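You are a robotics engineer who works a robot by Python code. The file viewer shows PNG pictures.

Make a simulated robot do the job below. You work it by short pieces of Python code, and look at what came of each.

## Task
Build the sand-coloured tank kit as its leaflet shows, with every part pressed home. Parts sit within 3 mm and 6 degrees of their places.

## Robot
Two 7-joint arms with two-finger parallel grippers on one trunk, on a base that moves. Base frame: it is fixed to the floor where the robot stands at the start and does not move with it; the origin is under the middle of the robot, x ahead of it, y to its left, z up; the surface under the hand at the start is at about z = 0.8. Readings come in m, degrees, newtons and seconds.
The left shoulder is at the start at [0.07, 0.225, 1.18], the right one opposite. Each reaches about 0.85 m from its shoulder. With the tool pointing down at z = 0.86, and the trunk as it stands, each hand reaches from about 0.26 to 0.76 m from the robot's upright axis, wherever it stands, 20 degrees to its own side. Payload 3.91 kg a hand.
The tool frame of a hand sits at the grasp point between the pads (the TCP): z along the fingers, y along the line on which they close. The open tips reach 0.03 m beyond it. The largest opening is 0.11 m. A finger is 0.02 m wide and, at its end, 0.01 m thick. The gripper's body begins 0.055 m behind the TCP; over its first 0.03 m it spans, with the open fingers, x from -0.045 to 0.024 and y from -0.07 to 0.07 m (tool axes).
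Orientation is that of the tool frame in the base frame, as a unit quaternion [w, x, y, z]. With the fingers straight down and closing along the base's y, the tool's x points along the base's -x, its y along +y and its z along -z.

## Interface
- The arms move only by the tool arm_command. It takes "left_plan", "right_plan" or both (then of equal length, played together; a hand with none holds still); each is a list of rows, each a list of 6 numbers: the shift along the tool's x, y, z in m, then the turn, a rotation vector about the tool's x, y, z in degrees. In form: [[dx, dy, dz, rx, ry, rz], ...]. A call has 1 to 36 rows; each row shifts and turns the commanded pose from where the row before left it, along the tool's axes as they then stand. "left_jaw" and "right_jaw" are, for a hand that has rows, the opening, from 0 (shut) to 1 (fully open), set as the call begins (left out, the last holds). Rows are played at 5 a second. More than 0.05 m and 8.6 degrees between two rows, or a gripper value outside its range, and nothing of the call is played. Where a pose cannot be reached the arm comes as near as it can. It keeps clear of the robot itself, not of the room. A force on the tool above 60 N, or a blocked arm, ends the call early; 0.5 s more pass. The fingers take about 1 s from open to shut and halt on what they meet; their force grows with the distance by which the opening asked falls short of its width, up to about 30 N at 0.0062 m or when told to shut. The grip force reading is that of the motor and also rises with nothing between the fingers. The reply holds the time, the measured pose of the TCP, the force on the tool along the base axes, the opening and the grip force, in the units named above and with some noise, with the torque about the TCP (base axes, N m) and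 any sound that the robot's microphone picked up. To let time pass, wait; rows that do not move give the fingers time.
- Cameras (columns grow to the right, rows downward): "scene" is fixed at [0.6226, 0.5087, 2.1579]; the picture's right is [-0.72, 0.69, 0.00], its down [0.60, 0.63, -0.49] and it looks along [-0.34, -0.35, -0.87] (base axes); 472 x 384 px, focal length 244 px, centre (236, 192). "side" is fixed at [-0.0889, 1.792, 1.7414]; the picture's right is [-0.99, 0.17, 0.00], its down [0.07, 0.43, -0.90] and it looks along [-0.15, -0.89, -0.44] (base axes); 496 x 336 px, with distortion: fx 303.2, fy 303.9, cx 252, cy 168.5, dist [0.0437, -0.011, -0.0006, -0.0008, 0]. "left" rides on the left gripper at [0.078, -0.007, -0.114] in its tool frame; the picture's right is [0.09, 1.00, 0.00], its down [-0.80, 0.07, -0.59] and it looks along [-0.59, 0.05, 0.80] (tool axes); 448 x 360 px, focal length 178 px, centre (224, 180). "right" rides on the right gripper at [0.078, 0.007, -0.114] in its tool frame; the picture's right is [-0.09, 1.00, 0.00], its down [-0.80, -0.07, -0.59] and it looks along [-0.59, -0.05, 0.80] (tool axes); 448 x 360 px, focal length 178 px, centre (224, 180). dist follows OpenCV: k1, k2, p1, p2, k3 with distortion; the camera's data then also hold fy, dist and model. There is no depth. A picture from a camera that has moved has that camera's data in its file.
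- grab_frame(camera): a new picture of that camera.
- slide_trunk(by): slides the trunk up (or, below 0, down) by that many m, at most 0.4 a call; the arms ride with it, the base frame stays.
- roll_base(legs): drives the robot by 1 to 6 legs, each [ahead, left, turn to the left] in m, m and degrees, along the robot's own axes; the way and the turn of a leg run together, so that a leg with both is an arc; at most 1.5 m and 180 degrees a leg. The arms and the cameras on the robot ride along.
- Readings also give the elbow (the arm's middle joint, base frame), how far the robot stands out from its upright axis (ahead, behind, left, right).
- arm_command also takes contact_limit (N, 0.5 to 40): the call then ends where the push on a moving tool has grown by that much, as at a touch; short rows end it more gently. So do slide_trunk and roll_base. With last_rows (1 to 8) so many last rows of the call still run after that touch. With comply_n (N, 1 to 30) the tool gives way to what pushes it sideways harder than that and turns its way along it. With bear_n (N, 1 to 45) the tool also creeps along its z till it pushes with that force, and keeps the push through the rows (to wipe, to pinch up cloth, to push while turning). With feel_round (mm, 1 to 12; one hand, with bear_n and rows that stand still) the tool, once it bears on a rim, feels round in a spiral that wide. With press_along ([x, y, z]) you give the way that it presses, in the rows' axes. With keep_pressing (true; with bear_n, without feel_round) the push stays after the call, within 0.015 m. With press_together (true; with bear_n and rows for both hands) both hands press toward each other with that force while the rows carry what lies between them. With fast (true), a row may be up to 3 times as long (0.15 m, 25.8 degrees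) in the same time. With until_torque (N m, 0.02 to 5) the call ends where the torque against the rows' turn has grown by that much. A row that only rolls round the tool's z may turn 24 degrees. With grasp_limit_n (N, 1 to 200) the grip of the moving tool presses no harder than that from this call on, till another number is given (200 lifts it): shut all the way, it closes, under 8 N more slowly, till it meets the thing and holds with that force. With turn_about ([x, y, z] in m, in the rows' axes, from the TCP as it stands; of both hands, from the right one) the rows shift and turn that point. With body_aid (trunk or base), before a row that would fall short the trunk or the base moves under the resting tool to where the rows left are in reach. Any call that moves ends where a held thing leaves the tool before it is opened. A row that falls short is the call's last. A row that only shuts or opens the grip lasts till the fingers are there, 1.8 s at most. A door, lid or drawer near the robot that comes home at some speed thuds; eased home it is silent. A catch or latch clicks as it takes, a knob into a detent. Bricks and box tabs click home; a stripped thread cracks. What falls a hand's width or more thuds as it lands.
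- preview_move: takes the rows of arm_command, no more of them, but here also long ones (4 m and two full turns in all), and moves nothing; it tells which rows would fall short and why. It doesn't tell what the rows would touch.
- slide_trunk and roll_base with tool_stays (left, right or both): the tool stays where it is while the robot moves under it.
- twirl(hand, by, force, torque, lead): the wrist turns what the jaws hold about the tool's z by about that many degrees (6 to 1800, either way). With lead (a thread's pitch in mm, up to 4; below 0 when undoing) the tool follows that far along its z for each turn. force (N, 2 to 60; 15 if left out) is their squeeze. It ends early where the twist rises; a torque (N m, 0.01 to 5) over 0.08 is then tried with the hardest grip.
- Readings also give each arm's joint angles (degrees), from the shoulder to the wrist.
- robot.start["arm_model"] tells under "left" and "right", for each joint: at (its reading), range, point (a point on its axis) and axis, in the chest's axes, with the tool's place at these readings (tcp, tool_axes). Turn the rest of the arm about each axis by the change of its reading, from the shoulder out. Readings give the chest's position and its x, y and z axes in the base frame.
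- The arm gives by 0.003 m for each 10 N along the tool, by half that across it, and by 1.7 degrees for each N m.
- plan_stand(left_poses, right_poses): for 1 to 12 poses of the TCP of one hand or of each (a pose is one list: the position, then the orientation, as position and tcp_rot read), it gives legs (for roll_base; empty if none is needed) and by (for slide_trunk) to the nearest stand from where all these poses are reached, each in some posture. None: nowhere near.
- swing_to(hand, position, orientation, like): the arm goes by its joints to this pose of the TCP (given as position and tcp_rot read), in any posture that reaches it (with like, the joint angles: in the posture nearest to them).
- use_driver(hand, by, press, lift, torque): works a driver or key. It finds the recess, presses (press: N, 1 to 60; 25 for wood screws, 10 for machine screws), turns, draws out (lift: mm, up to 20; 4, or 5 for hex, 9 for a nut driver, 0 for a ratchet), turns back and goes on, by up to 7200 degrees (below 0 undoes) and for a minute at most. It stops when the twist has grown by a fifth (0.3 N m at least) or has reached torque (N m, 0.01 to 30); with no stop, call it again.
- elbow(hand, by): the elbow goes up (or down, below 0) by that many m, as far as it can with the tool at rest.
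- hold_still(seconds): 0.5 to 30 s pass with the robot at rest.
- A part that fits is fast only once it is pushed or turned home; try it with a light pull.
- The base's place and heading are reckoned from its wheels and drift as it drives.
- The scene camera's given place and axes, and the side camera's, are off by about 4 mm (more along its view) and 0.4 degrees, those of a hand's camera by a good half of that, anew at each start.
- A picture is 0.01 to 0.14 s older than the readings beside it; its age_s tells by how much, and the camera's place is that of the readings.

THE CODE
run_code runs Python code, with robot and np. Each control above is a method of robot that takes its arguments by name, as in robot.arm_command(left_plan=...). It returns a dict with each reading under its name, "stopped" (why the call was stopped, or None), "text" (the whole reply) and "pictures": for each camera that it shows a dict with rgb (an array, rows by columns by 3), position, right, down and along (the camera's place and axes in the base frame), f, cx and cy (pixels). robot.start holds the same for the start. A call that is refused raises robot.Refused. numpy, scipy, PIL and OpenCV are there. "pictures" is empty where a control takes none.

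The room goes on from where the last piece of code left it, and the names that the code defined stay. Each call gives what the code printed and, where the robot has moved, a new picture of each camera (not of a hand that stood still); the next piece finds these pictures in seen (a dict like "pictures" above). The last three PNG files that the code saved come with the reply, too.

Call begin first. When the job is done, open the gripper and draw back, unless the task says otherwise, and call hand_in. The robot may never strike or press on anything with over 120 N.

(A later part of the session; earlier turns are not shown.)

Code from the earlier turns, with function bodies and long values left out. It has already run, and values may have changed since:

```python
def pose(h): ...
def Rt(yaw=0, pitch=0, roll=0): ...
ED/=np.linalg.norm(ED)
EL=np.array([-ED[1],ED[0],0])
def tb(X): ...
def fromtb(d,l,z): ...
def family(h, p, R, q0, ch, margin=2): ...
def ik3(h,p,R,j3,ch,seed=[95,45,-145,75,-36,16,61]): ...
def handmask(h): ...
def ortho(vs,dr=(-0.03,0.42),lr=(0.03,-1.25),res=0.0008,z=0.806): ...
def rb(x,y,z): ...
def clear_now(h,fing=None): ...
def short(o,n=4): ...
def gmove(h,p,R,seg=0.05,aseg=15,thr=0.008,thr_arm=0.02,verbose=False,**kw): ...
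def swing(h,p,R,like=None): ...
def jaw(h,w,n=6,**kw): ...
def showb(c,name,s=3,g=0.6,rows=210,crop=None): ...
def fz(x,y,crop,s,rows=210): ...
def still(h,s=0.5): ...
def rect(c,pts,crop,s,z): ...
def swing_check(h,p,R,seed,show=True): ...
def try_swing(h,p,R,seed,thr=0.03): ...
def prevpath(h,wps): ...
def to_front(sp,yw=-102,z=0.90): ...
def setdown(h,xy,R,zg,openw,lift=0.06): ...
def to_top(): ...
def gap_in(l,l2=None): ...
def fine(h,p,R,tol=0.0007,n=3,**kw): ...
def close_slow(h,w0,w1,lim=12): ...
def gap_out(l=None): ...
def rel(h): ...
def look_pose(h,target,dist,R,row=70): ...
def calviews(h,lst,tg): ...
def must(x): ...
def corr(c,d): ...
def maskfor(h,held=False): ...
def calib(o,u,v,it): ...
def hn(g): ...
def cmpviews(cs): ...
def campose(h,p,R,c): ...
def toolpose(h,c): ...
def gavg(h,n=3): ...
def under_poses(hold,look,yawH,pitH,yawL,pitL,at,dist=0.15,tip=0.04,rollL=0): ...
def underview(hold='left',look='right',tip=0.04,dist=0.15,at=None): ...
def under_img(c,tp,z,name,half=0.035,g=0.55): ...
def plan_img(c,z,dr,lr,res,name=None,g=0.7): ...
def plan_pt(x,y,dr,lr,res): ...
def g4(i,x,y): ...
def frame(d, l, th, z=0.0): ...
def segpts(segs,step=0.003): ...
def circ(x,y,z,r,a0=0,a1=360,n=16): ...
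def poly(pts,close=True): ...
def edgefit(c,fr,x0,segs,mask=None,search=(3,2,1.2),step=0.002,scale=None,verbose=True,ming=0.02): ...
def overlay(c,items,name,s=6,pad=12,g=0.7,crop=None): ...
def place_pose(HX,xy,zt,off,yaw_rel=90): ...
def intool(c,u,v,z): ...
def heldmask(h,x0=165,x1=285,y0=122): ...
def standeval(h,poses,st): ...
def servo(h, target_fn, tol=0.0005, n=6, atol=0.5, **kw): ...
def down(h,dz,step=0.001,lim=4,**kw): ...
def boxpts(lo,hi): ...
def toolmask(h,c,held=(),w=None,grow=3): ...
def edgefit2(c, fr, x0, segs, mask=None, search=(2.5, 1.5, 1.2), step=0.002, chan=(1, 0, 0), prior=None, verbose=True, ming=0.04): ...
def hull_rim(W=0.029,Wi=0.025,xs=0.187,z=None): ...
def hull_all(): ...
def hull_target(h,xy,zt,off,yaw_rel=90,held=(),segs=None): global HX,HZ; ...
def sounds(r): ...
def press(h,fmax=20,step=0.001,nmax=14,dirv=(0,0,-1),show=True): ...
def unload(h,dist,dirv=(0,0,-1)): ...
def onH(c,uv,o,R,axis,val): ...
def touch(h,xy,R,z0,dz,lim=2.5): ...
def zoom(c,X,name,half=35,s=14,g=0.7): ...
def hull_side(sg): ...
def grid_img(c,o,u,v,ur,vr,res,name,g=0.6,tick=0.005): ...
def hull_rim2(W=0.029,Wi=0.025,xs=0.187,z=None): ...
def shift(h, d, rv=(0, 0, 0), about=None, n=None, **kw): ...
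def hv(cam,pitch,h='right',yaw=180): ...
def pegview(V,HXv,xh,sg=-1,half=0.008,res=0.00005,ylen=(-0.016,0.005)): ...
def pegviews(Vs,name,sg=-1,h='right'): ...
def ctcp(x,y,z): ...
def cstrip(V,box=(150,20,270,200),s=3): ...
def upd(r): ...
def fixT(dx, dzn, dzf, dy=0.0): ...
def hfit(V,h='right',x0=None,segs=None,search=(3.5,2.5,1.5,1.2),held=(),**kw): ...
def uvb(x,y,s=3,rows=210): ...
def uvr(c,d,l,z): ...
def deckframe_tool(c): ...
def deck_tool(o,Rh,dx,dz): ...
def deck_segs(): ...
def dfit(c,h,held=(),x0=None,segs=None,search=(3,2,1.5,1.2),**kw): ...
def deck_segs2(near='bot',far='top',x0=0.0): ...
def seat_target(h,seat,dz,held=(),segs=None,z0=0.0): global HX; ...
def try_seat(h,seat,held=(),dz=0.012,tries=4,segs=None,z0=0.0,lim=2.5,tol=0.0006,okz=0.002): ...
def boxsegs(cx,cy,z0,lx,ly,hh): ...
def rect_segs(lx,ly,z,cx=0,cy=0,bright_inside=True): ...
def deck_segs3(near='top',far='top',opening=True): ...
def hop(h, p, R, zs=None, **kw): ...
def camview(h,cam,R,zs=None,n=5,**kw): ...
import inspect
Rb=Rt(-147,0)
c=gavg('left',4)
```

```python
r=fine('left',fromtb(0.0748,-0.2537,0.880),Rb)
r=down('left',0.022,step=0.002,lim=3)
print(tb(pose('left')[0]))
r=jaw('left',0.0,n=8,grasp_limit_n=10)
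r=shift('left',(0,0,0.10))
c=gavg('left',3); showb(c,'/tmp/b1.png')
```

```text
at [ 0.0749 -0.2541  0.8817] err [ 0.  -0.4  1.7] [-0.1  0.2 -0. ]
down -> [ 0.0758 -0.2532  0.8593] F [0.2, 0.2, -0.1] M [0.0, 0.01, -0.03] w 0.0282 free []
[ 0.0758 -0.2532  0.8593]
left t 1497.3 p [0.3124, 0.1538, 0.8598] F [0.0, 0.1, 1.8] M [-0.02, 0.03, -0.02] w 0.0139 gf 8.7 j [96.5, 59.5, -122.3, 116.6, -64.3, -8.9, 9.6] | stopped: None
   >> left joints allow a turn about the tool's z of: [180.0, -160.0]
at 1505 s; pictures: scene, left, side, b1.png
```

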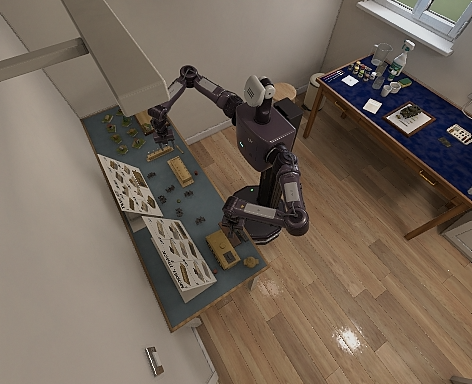

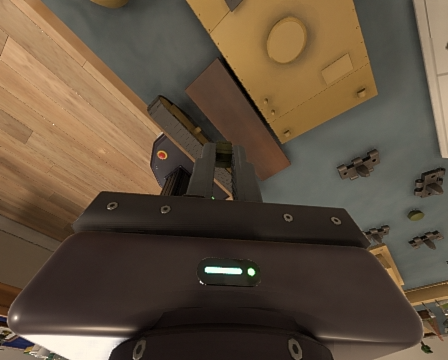

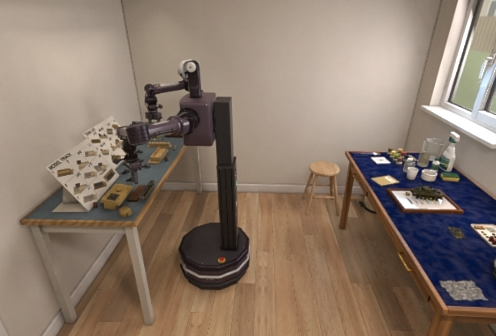

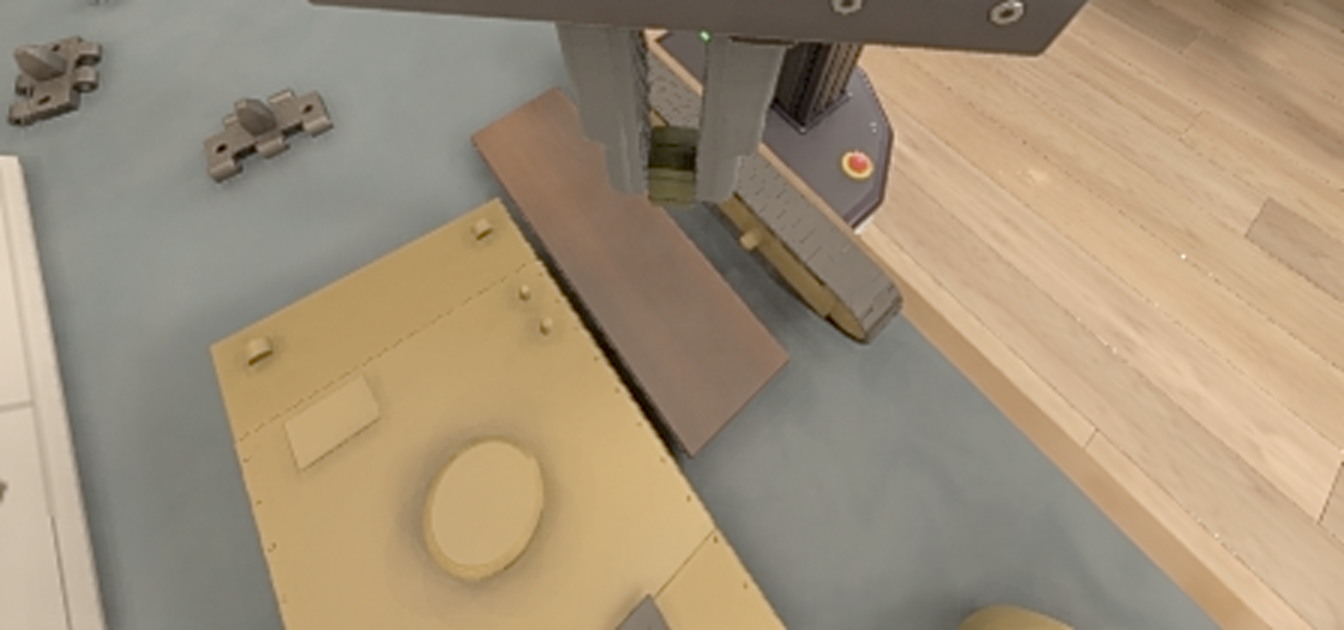

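```python
p0,R0=pose('left')
r=gmove('left',fromtb(0.07,-0.40,0.97),Rt(-215,0))
r=gmove('left',fromtb(0.06,-0.50,0.96),Rt(-282,0))
print(tb(pose('left')[0]))
r=gmove('left',fromtb(0.06,-0.50,0.865),Rt(-282,0))
r=fine('left',fromtb(0.06,-0.50,0.855),Rt(-282,0))
r=down('left',0.014,step=0.001,lim=1.5)
print(tb(pose('left')[0]))
c=gavg('left',3); showb(c,'/tmp/b1.png')
```

```text
[ 0.0686 -0.4022  0.9696] [110.1, 34.4, -113.9, 123.1, -71.0, 7.1, -26.0] {'h3': 0.233, 'h0': 0.238, 'h1': 0.263, 'wrist': 0.291} elbow [ 0.0083 -0.137   1.3241] F [0.4, -0.3, 0.4]
[ 0.0601 -0.5013  0.9591] [110.4, 14.0, -114.2, 114.6, -64.4, 10.3, -80.9] {'h0': 0.245, 'h1': 0.255, 'h2': 0.286, 'wrist': 0.302} elbow [ 0.0404 -0.2337  1.3397] F [-0.4, 0.0, 0.9]
[ 0.0601 -0.5013  0.9591]
[ 0.0587 -0.4987  0.8657] [100.0, 9.7, -123.2, 108.2, -56.7, -0.2, -83.9] {'h1': 0.211, 'h0': 0.215, 'h2': 0.241, 'wrist': 0.257} elbow [ 0.0573 -0.2543  1.2852] F [-0.8, -0.2, -0.3]
  at [ 0.06   -0.5002  0.8548] err [-0.1 -0.2 -0.2] [-0.2  0.   0.1]
down -> [ 0.0601 -0.5006  0.8457] F [0.4, 0.9, -0.4] M [0.0, 0.02, -0.01] w 0.0139 STOP []
[ 0.0601 -0.5006  0.8457]
at 1520 s; pictures: scene, left, side, b1.png
```

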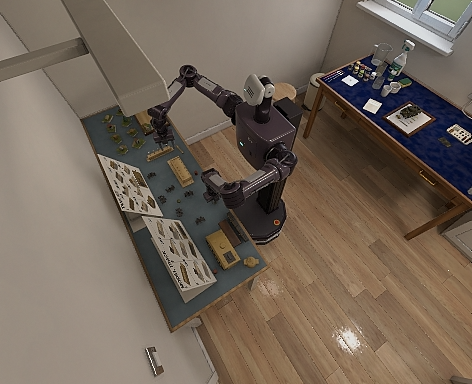

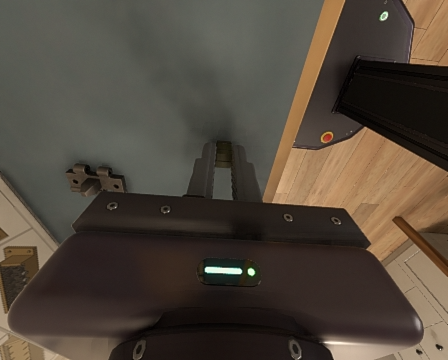

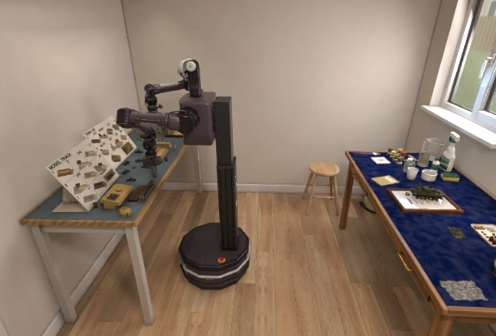

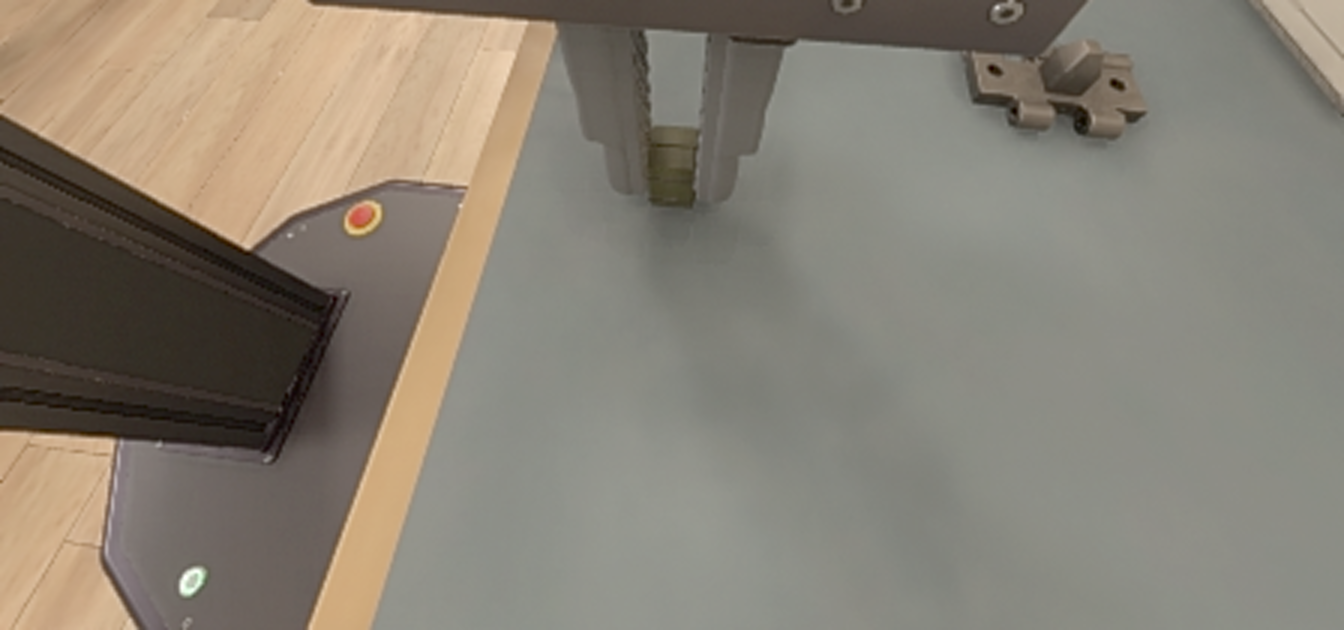

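```python
t=press('left',fmax=2.0,step=0.0005,nmax=5)
print(tb(pose('left')[0]))
r=jaw('left',0.028)
r=shift('left',(0,0,0.03),step=0.01)
c=gavg('left',3); zoom(c,fromtb(0.06,-0.50,0.815),'/tmp/z1.png',half=45,s=8)
grid_img(c,fromtb(0.06,-0.50,0.8252),ED,EL,(-0.03,0.03),(-0.03,0.03),0.0001,'/tmp/g1.png')
r=gmove('left',fromtb(0.06,-0.50,0.98),Rt(-282,0))
r=gmove('left',fromtb(0.07,-0.32,1.0),Rt(-200,0))
r=gmove('left',fromtb(0.07,-0.15,1.0),Rt(-102,0))
```

```text
[ 0.0605 -0.5003  0.8454] F [-0.6, -0.9, 1.9] M [-0.02, 0.04, 0.02] w 0.0139 []
   [ 0.0604 -0.5003  0.8454] F [1.7, -0.2, 4.8] M [-0.03, -0.01, -0.02] w 0.0139 []
[ 0.0604 -0.5003  0.8454]
left t 1524.2 p [0.2447, -0.0842, 0.8452] F [-0.3, -0.1, 0.2] M [0.01, 0.01, 0.02] w 0.0277 gf 0.1 j [97.3, 8.4, -124.8, 105.4, -55.3, -1.6, -85.7] | stopped: None
   >> left joints allow a turn about the tool's z of: [100.0, -270.0]
[ 0.0609 -0.4986  0.9782] [112.3, 15.2, -112.0, 115.9, -66.2, 12.1, -80.3] {'h0': 0.248, 'h1': 0.264, 'h2': 0.294, 'wrist': 0.311} elbow [ 0.0379 -0.2284  1.3502] F [0.6, 0.0, -0.3]
[ 0.0689 -0.3188  1.002 ] [120.0, 51.0, -119.2, 128.3, -74.4, 11.0, -23.9] {'h3': 0.254, 'h0': 0.258, 'h1': 0.287, 'wrist': 0.312} elbow [-0.0567 -0.0679  1.337 ] F [0.3, -0.2, -0.1]
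[ 0.0705 -0.1506  1.0002] [136.8, 78.2, -137.7, 120.3, -84.3, 6.6, 38.9] {'h0': 0.236, 'h1': 0.254, 'h2': 0.289, 'wrist': 0.298} elbow [-0.1737  0.0004  1.2941] F [0.0, 0.0, 0.2]
at 1540 s; pictures: scene, left, side, z1.png, g1.png
```

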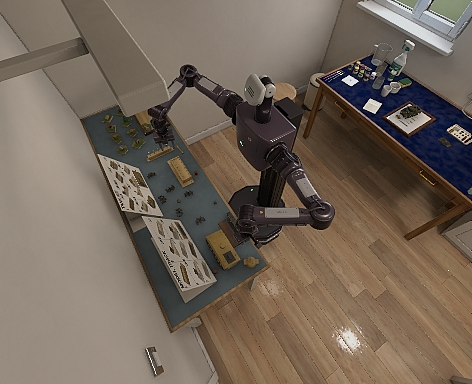

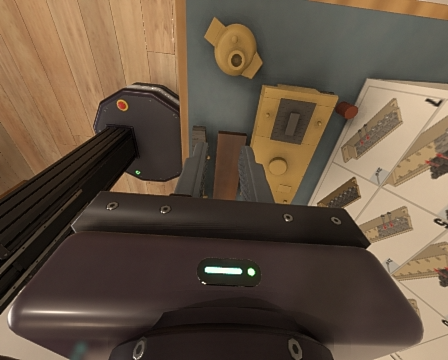

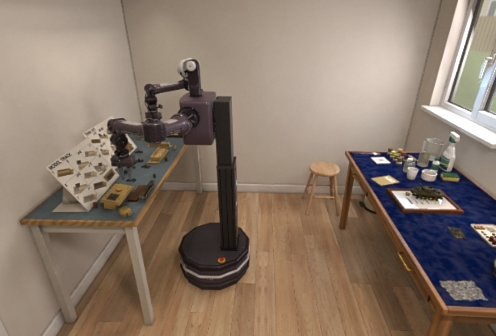

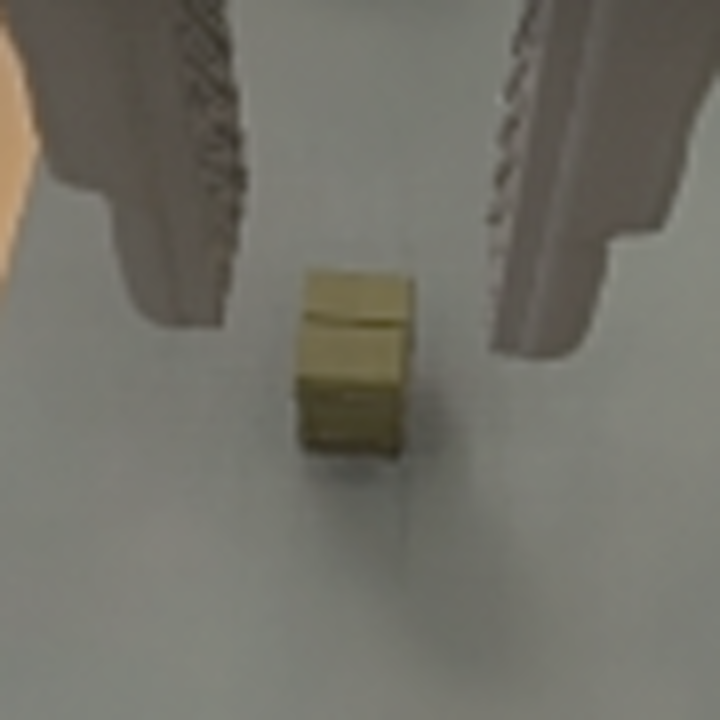

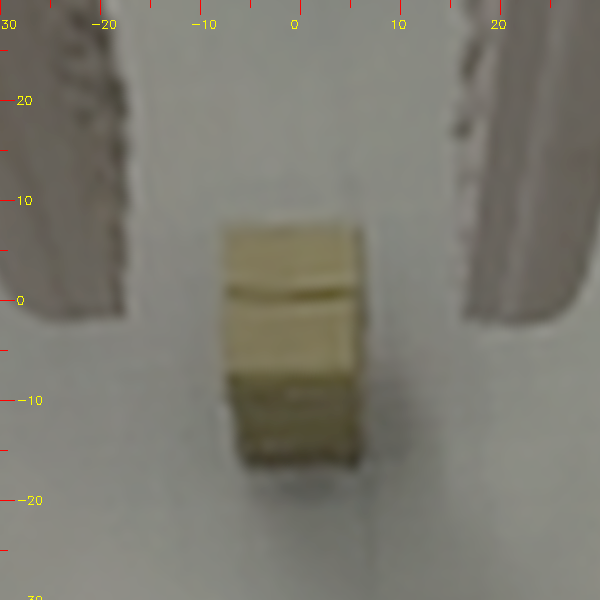

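```python
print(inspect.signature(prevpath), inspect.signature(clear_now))
Bc=fromtb(0.0593,-0.4995,0.8126)
Rg=Rt(78,45)
print(Rg.round(3))
tip=Bc+0.002*Rg[:,2]+0.0035*Rg[:,0]
Pg=tip-0.03*Rg[:,2]
print(tb(Pg))
bt=Rg.T@(Bc-Pg); print('box in tool',bt)
Rs=Rt(258,-45)
Ps=fromtb(0.06,-0.52,0.8075)-Rs@bt
print(tb(Ps), Rs.round(3))
# check bottom dir
u_t=Rg.T@EL; print('bottom dir at set',Rs@u_t)
from scipy.spatial.transform import Rotation as Rot
def q(R):
    x,y,z,w=Rot.from_matrix(R).as_quat(); return [w,x,y,z]
print(robot.plan_stand(right_poses=[list(Pg)+q(Rg),list(Ps)+q(Rs)])['text'])
```

```text
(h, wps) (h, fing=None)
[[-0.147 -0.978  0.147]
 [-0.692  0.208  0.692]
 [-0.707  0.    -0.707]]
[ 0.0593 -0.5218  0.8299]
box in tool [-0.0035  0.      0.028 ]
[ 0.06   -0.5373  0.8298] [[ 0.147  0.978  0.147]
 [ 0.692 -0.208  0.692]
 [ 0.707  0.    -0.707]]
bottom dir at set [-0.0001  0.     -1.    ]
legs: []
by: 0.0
at 1540 s; pictures: scene, side
```

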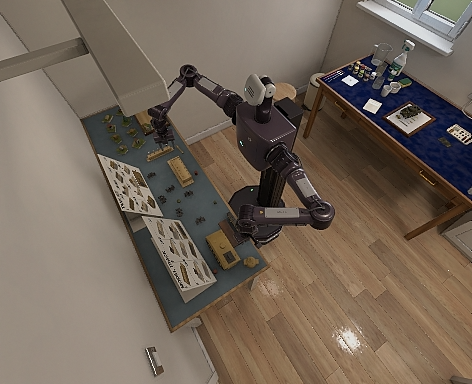

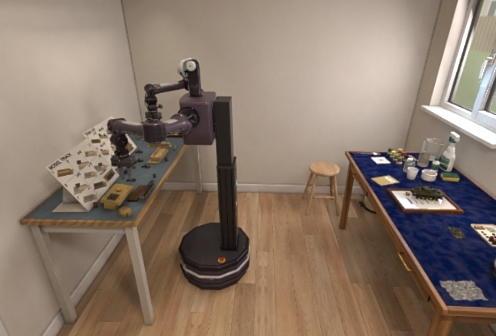

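```python
jaw('right',0.03)
r=gmove('right',fromtb(0.06,-0.62,1.0),Rt(78,20))
r=gmove('right',fromtb(0.0593,-0.5218,0.95),Rg)
r=gmove('right',Pg+[0,0,0.04],Rg)
c=gavg('right',3); 
overlay(c,[poly([Bc+a*0.0069*ED+b*0.0075*EL+[0,0,0.0126] for a,b in [(-1,-1),(1,-1),(1,1),(-1,1)]])] if False else [],'/tmp/o.png') if False else None
zoom(c,Bc,'/tmp/z1.png',half=45,s=8)
grid_img(c,Bc-0.0075*EL,ED,np.array([0,0,1.]),(-0.03,0.03),(-0.03,0.03),0.0001,'/tmp/g1.png')
```

```text
right t 1543.6 p [0.2519, -0.4754, 1.0289] F [-0.7, 0.1, 0.1] M [0.01, -0.02, 0.03] w 0.0299 gf 0.0 j [124.0, 64.6, -124.8, 101.9, -83.6, 13.1, 51.5] | stopped: None
   >> right joints allow a turn about the tool's z of: [120.0, -220.0]
[ 0.0587 -0.6193  1.0001] [110.7, 53.4, -113.8, 130.1, -57.1, 9.8, 76.5] {'h0': 0.278, 'h1': 0.303, 'h2': 0.334, 'wrist': 0.353} elbow [-0.0578 -0.9682  1.3122] F [1.0, 0.8, 0.2]
[ 0.0609 -0.5219  0.9495] [88.8, 50.9, -113.4, 123.1, -27.9, 4.1, 65.8] {'h0': 0.233, 'h1': 0.247, 'h2': 0.285, 'wrist': 0.295} elbow [-0.0358 -0.9583  1.2395] F [0.4, 0.0, -0.3]
[ 0.0583 -0.5207  0.8719] [80.4, 46.2, -118.4, 114.8, -20.0, 2.4, 57.8] {'h0': 0.209, 'h1': 0.211, 'h2': 0.249, 'wrist': 0.26} elbow [-0.0264 -0.9436  1.2063] F [0.3, 0.0, 0.2]
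at 1554 s; pictures: scene, right, side, z1.png, g1.png
```

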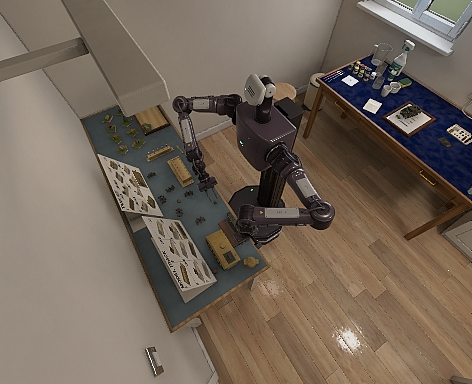

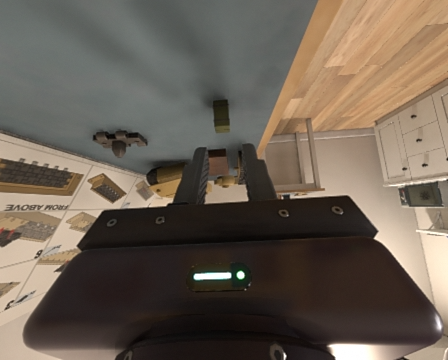

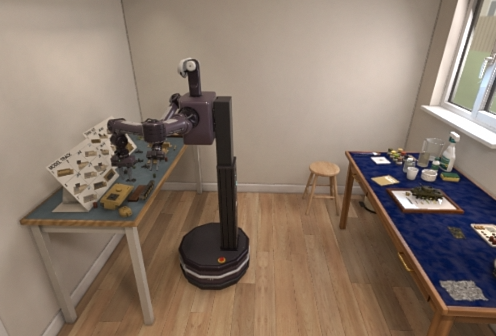

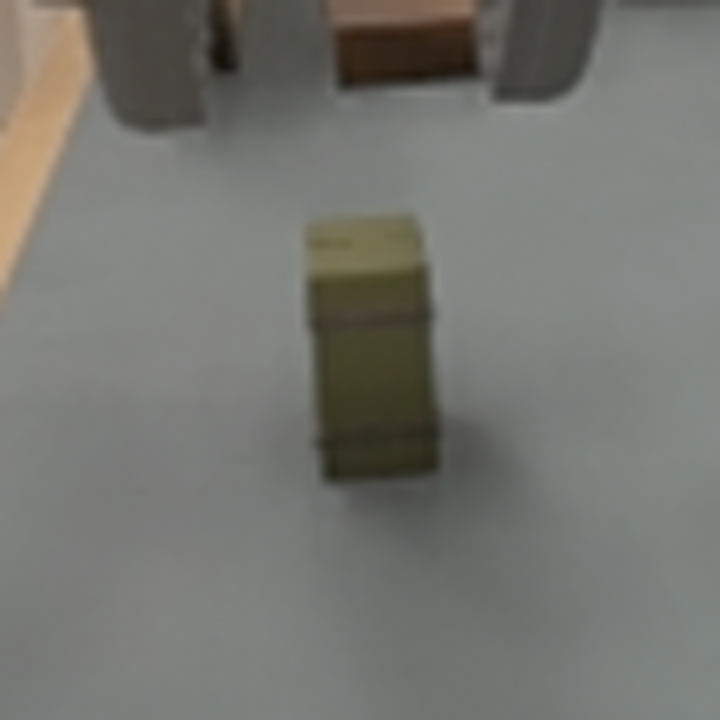

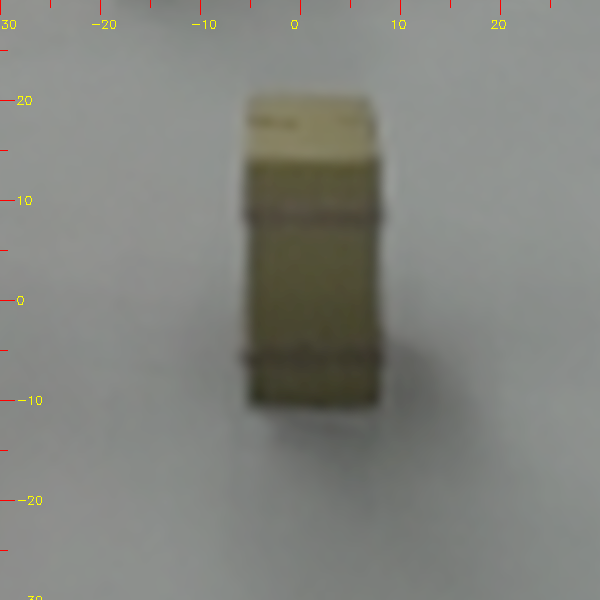

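```python
Pg2=Pg+0.0012*ED+0.001*EL
r=fine('right',Pg2+[0,0,0.02],Rg)
r=down('right',0.0195,step=0.002,lim=3)
print(tb(pose('right')[0]),tb(Pg2))
c=gavg('right',3); zoom(c,Bc,'/tmp/z1.png',half=45,s=8)
r=jaw('right',0.0,n=8,grasp_limit_n=15)
Pgr,Rgr=pose('right')
r=shift('right',(0,0,0.10))
c=gavg('right',3); showb(c,'/tmp/b1.png')
```

```text
at [ 0.0593 -0.5202  0.8501] err [-1.   0.8  0.2] [-0.1  0.3  0.2]
down -> [ 0.0594 -0.5196  0.8304] F [0.2, 0.7, -0.2] M [0.03, 0.0, 0.01] w 0.0299 free []
[ 0.0594 -0.5196  0.8304] [ 0.0605 -0.5208  0.8299]
right t 1560.5 p [0.2398, -0.1033, 0.8306] F [-0.5, -0.4, 2.0] M [0.07, 0.02, -0.01] w 0.0138 gf 15.1 j [74.4, 43.1, -119.4, 108.3, -16.0, 2.7, 53.3] | stopped: None
   >> right joints allow a turn about the tool's z of: [130.0, -240.0]
at 1568 s; pictures: scene, right, side, z1.png, b1.png
```

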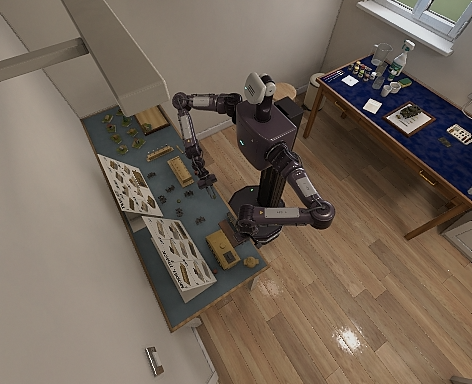

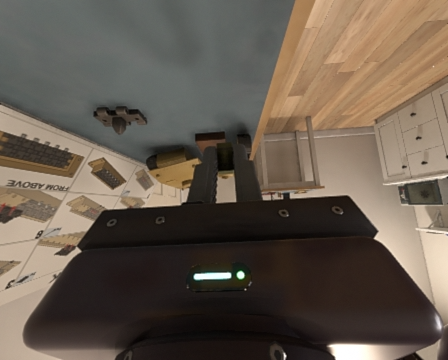

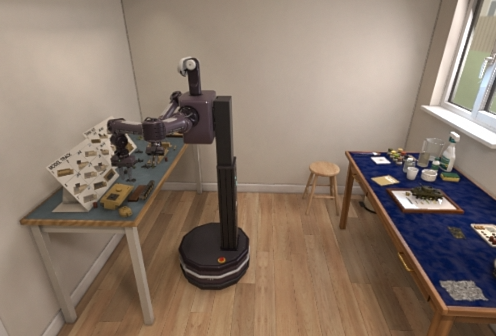

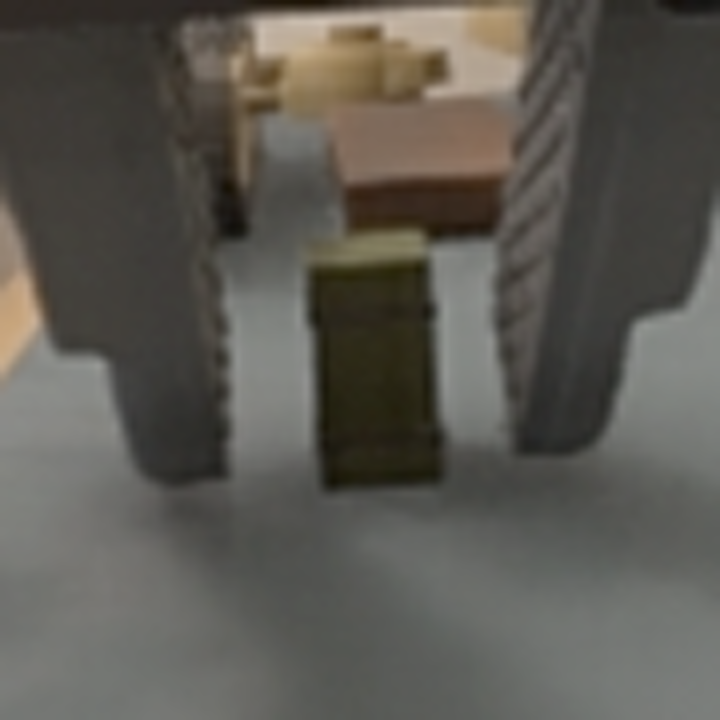

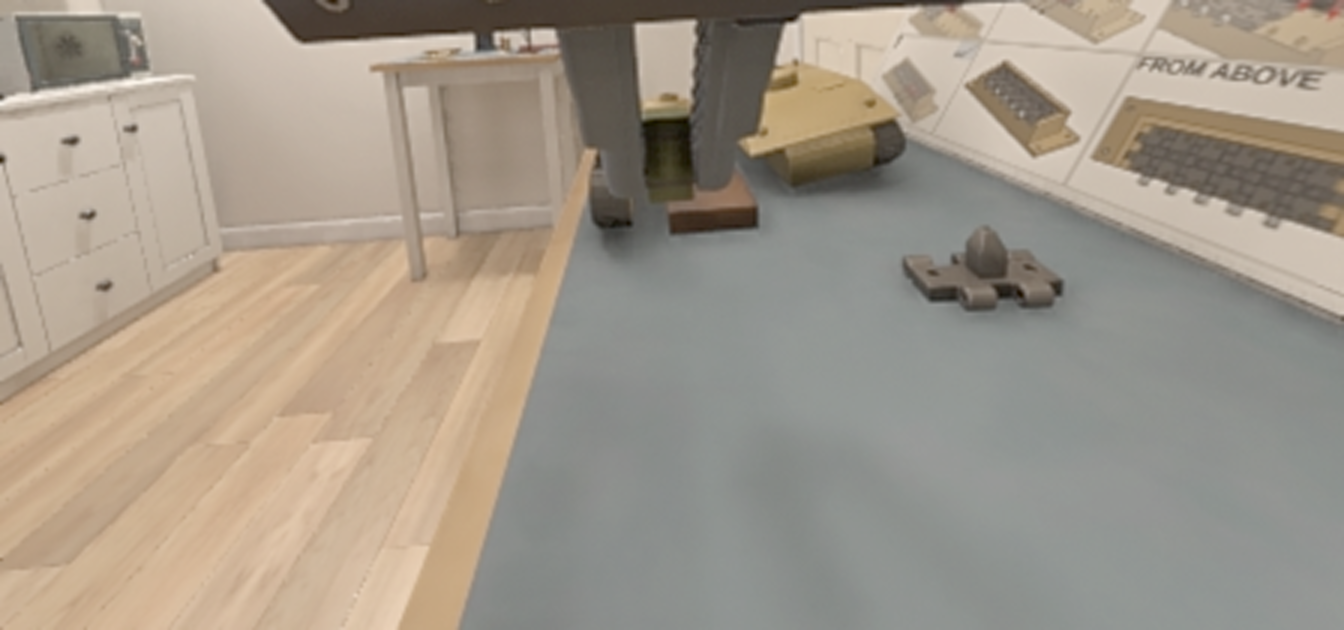

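```python
r=gmove('right',fromtb(0.06,-0.55,0.98),Rg)
for a in (-45,-90,-135,-180):
    R=Rg@Rot.from_rotvec([0,0,np.radians(a)]).as_matrix()
    r=gmove('right',fromtb(0.06,-0.55,0.98),R)
print(np.round(pose('right')[1]-Rs,3))
Ps=fromtb(0.06,-0.54,0.8075)-Rs@bt
r=gmove('right',Ps+[0,0,0.04],Rs)
c=gavg('right',3); showb(c,'/tmp/b1.png')
```

```text
[ 0.0593 -0.5534  0.9787] [92.3, 58.8, -110.2, 127.1, -33.4, 9.1, 66.0] {'h0': 0.258, 'h1': 0.272, 'h2': 0.307, 'wrist': 0.321} elbow [-0.0714 -0.9871  1.2461] F [-0.2, 0.5, -0.3]
[ 0.0589 -0.55    0.9803] [98.1, 57.5, -116.2, 127.8, -30.4, 9.4, 23.3] {'h0': 0.263, 'h1': 0.277, 'h3': 0.283, 'h2': 0.314} elbow [-0.0658 -0.9847  1.2621] F [-0.6, 0.3, 0.5]
[ 0.0604 -0.5496  0.9799] [100.9, 56.6, -119.7, 127.8, -28.1, 9.5, -21.7] {'h0': 0.263, 'h3': 0.269, 'h1': 0.293, 'h2': 0.319} elbow [-0.0624 -0.9796  1.271 ] F [0.3, 0.3, 0.0]
[ 0.0594 -0.5508  0.9814] [104.0, 55.7, -123.9, 127.8, -25.5, 10.1, -65.8] {'h0': 0.259, 'h1': 0.272, 'h3': 0.286, 'h2': 0.311} elbow [-0.0627 -0.9784  1.2836] F [0.3, -0.3, -0.3]
[ 0.06   -0.5485  0.9792] [104.2, 55.0, -123.8, 127.5, -25.7, 9.9, -110.5] {'h0': 0.257, 'h1': 0.27, 'h2': 0.301, 'wrist': 0.32} elbow [-0.0596 -0.9744  1.2814] F [-0.5, -1.2, -0.5]
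[[-0.003  0.001 -0.003]
 [ 0.005  0.004 -0.004]
 [-0.005  0.001 -0.005]]
[ 0.06   -0.5562  0.8723] [87.7, 50.5, -126.8, 116.8, -16.5, 6.4, -123.4] {'h0': 0.218, 'h1': 0.224, 'h2': 0.257, 'wrist': 0.273} elbow [-0.0399 -0.9591  1.2224] F [-0.3, 0.1, -0.3]
at 1584 s; pictures: scene, right, side, b1.png
```

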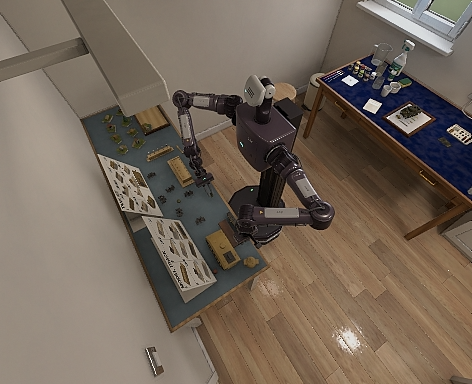

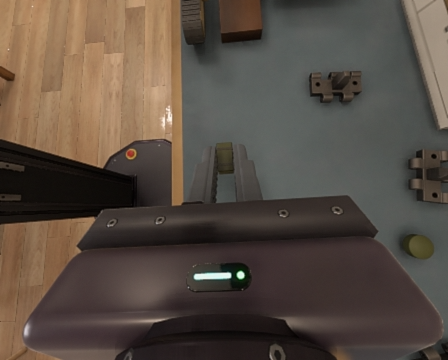

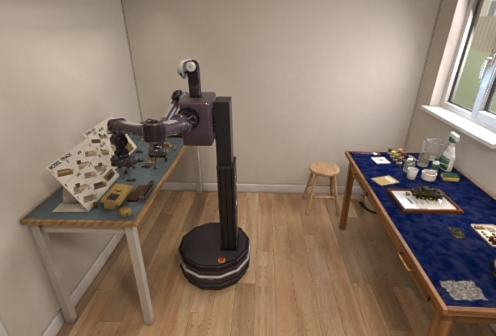

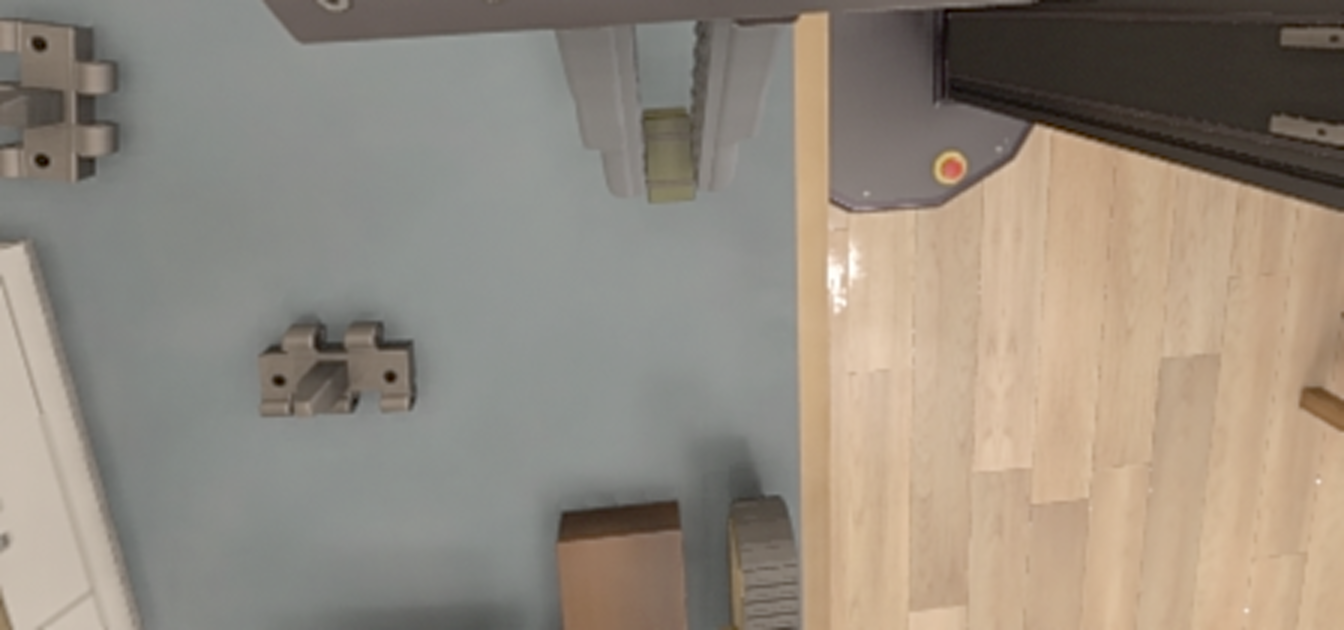

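```python
r=fine('right',Ps+[0,0,0.02],Rs)
r=down('right',0.016,step=0.002,lim=3)
t=press('right',fmax=2.0,step=0.0007,nmax=12)
print(tb(pose('right')[0]),tb(Ps))
```

```text
at [ 0.0609 -0.5563  0.8487] err [ 1.1  0.8 -1.1] [ 0.2 -0.3  0. ]
down -> [ 0.0596 -0.5561  0.8339] F [-0.2, -0.5, -0.1] M [0.0, -0.05, -0.03] w 0.0138 free []
   [ 0.0597 -0.5562  0.8324] F [-0.4, 0.1, 0.1] M [0.01, 0.0, 0.03] w 0.0138 []
   [ 0.0597 -0.5565  0.8319] F [0.3, 0.1, -0.6] M [-0.02, 0.02, 0.02] w 0.0138 []
   [ 0.0602 -0.5571  0.8326] F [0.9, 0.2, 0.0] M [0.04, 0.0, 0.03] w 0.0138 []
   [ 0.0601 -0.557   0.831 ] F [0.5, -0.5, -0.5] M [-0.03, 0.02, 0.03] w 0.0138 []
   [ 0.0605 -0.5572  0.8301] F [0.1, -0.5, 0.0] M [-0.02, -0.02, 0.01] w 0.0138 []
   [ 0.0598 -0.5569  0.8298] F [1.1, -0.3, -0.3] M [0.01, 0.01, 0.01] w 0.0138 []
   [ 0.0594 -0.5559  0.828 ] F [0.7, 0.1, 2.1] M [0.02, 0.02, 0.0] w 0.0138 []
[ 0.0594 -0.5559  0.828 ] [ 0.06   -0.5573  0.8298]
at 1594 s; pictures: scene, right, side
```

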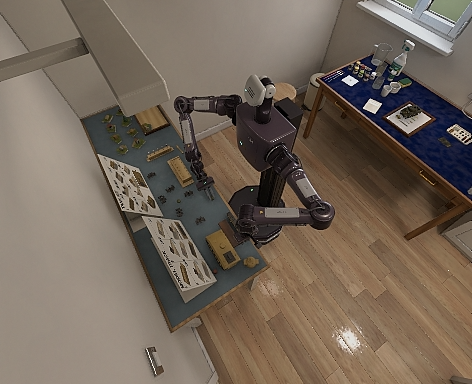

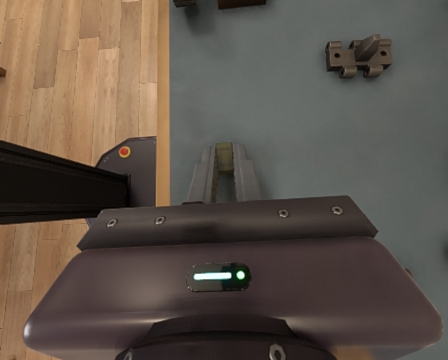

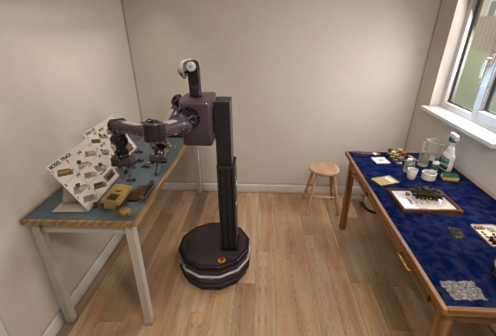

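```python
r=shift('right',(0,0,0.0005))
r=jaw('right',0.03)
r=shift('right',(0,0,0.04),step=0.01)
c=gavg('right',3); zoom(c,fromtb(0.06,-0.54,0.8075),'/tmp/z1.png',half=45,s=8)
r=gmove('right',fromtb(0.06,-0.55,0.98),Rs)
for a in (-135,-90,-45,0):
    R=Rg@Rot.from_rotvec([0,0,np.radians(a)]).as_matrix()
    r=gmove('right',fromtb(0.06,-0.55,0.98),R)
r=gmove('right',fromtb(0.10,-0.40,0.95),Rt(68,35))
c=gavg('right',4); showb(c,'/tmp/b1.png'); cR1=c
```

```text
right t 1596.4 p [0.2329, -0.139, 0.8282] F [-0.3, -1.2, 0.0] M [0.01, -0.04, 0.0] w 0.0297 gf 0.1 j [79.3, 48.3, -124.7, 110.5, -14.2, 6.5, -128.2] | stopped: None
   >> right joints allow a turn about the tool's z of: [320.0, -50.0]
[ 0.0611 -0.5503  0.9809] [96.4, 57.2, -114.6, 126.9, -31.2, 9.6, -112.2] {'h0': 0.251, 'h1': 0.27, 'h2': 0.301, 'wrist': 0.319} elbow [-0.0633 -0.9789  1.2596] F [0.2, -0.2, -0.3]
[ 0.0597 -0.5511  0.9811] [94.5, 58.2, -111.7, 127.6, -32.8, 8.9, -67.3] {'h0': 0.252, 'h1': 0.272, 'h3': 0.286, 'h2': 0.311} elbow [-0.0672 -0.9836  1.2523] F [-0.2, 0.0, 0.2]
[ 0.059  -0.5502  0.9813] [89.4, 59.3, -106.1, 127.4, -35.6, 8.6, -23.8] {'h0': 0.263, 'h3': 0.27, 'h1': 0.295, 'h2': 0.321} elbow [-0.0723 -0.9847  1.2354] F [0.5, 0.4, -0.7]
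[ 0.0609 -0.5499  0.9796] [84.9, 59.5, -101.7, 126.8, -37.6, 7.8, 19.8] {'h0': 0.258, 'h1': 0.275, 'h3': 0.281, 'h2': 0.312} elbow [-0.0752 -0.988   1.2314] F [0.5, 0.0, 0.2]
[ 0.0595 -0.5508  0.9787] [81.1, 60.0, -97.9, 126.6, -39.1, 7.6, 63.1] {'h0': 0.251, 'h1': 0.271, 'h2': 0.307, 'wrist': 0.32} elbow [-0.0792 -0.9898  1.2215] F [0.8, -0.3, -0.3]
[ 0.1005 -0.4005  0.9512] [83.4, 22.2, -97.7, 107.1, -46.4, -9.4, 88.0] {'h0': 0.19, 'h1': 0.21, 'h2': 0.245, 'wrist': 0.258} elbow [ 0.0439 -0.8347  1.211 ] F [0.1, 0.1, 0.2]
at 1614 s; pictures: scene, right, side, z1.png, b1.png
```

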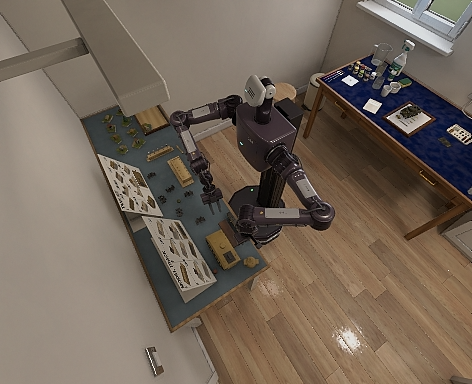

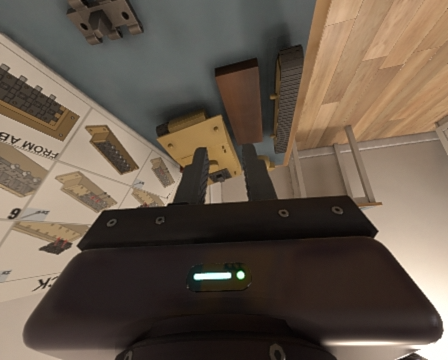

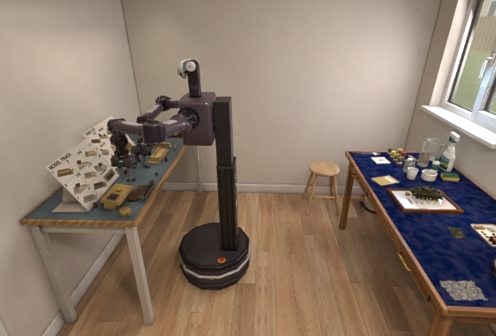

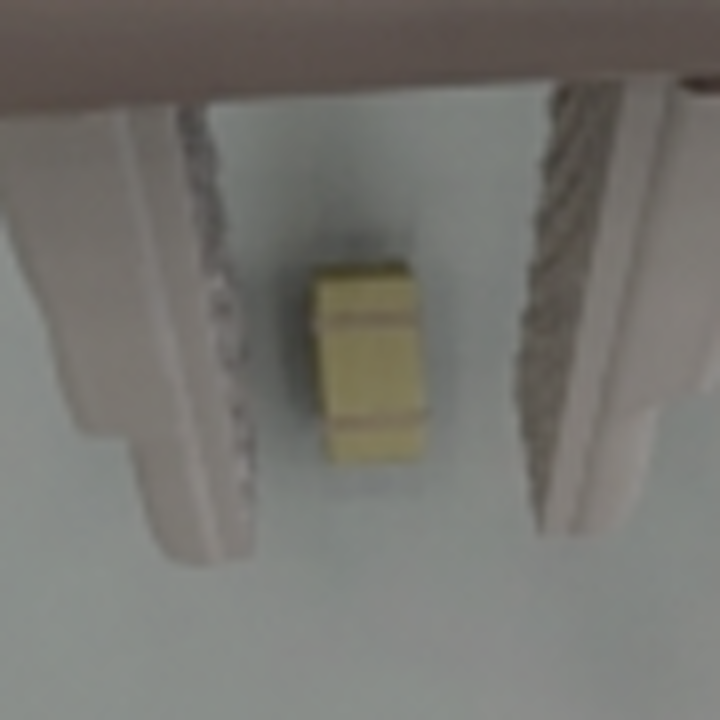

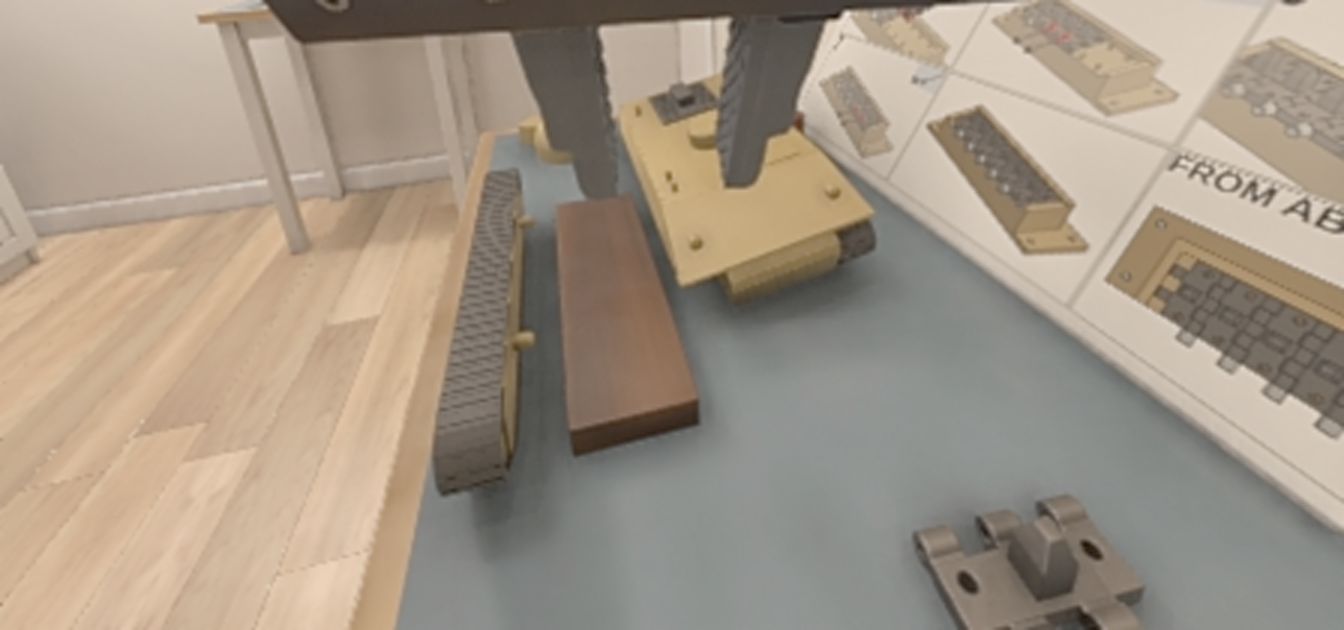

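```python
print(frame(0.092,-0.182,-90.3))
sg=deck_segs3(opening=False); print(len(sg)); 
for s in sg[:12]: print(s)
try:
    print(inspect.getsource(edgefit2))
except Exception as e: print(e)
import dis
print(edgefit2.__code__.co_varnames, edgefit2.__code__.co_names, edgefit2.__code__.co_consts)
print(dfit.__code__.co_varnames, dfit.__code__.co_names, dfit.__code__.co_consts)
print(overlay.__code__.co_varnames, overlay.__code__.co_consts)
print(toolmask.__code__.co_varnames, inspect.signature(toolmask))
print(cR1.keys())
```

```text
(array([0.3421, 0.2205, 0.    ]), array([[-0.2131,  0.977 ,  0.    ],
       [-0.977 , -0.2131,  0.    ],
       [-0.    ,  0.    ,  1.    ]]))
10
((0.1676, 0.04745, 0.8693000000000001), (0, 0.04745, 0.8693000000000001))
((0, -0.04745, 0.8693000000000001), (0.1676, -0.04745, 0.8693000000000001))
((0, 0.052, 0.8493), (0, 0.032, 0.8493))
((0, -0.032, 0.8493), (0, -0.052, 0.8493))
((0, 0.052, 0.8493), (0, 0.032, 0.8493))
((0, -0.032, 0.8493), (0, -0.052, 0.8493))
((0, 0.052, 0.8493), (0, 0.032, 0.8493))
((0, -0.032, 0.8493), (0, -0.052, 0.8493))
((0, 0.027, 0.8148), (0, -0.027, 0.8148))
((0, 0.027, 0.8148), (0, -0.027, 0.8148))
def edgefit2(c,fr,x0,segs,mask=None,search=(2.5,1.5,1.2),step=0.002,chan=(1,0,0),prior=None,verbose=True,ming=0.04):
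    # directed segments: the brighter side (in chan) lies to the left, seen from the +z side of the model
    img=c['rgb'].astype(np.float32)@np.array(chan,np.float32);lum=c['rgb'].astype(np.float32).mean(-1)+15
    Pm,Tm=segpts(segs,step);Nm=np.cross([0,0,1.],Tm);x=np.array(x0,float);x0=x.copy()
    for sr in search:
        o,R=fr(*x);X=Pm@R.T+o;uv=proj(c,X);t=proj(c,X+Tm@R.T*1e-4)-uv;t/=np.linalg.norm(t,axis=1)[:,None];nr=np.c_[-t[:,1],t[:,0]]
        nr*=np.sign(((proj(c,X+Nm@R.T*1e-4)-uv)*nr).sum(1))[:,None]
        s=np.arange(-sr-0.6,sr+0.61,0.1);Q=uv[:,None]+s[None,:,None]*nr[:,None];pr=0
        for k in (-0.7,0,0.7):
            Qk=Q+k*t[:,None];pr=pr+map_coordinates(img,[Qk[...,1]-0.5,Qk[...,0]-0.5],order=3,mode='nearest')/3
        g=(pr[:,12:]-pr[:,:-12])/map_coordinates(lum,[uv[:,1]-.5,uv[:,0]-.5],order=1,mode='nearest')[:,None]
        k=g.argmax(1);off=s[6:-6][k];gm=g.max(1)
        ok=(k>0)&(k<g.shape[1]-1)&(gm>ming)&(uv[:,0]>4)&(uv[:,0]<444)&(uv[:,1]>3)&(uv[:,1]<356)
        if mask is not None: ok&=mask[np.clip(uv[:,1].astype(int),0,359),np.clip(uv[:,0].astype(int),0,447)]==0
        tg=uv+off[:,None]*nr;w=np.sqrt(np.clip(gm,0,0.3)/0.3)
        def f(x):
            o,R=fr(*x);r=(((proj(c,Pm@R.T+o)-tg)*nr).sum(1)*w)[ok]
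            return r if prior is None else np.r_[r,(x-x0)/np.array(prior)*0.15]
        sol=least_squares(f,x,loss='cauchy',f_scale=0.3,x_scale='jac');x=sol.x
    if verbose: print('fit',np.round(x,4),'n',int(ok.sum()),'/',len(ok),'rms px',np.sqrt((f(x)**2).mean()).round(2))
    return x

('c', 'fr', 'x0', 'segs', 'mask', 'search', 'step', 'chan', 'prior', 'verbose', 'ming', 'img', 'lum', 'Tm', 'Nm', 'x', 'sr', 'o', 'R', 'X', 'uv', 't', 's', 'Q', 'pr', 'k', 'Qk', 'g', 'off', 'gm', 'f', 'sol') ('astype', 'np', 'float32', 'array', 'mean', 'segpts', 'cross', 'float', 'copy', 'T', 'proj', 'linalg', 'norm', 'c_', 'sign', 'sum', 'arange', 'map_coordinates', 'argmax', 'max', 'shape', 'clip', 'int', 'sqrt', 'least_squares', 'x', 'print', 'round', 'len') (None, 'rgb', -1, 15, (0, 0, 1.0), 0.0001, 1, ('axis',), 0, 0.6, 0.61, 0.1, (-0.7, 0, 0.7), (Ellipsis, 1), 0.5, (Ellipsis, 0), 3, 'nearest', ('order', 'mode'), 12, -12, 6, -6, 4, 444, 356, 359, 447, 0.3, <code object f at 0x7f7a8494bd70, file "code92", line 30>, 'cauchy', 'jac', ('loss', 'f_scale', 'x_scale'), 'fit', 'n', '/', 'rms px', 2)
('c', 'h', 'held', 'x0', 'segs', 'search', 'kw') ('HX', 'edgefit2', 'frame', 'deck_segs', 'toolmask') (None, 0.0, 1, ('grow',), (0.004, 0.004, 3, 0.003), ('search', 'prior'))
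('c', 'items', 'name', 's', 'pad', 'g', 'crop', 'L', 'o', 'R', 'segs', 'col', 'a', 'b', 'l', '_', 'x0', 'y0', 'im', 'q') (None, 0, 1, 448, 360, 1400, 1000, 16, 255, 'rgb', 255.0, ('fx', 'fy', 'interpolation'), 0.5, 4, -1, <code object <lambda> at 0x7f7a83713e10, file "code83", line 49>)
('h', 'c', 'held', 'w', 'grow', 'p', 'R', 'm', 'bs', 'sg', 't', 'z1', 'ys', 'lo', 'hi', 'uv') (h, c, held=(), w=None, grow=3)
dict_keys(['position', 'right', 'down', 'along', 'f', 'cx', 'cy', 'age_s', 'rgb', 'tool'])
at 1614 s; pictures: none, as the robot has not moved
```

```python
must(gmove('right',fromtb(0.10,-0.55,1.0),Rt(68,20)))
must(hop('left',fromtb(0.15,-0.24,0.96),Rt(-102,0),zs=0.99) is not False or None)
cA=gavg('left',4); showb(cA,'/tmp/b1.png')
```

```text
[ 0.0999 -0.5474  0.9985] [95.4, 39.3, -96.1, 118.8, -65.3, 2.6, 90.0] {'h0': 0.226, 'h1': 0.251, 'h2': 0.282, 'wrist': 0.302} elbow [ 0.0011 -0.9121  1.2704] F [0.0, -0.1, 0.6]
at 1621 s; pictures: scene, right, left, side, b1.png
```

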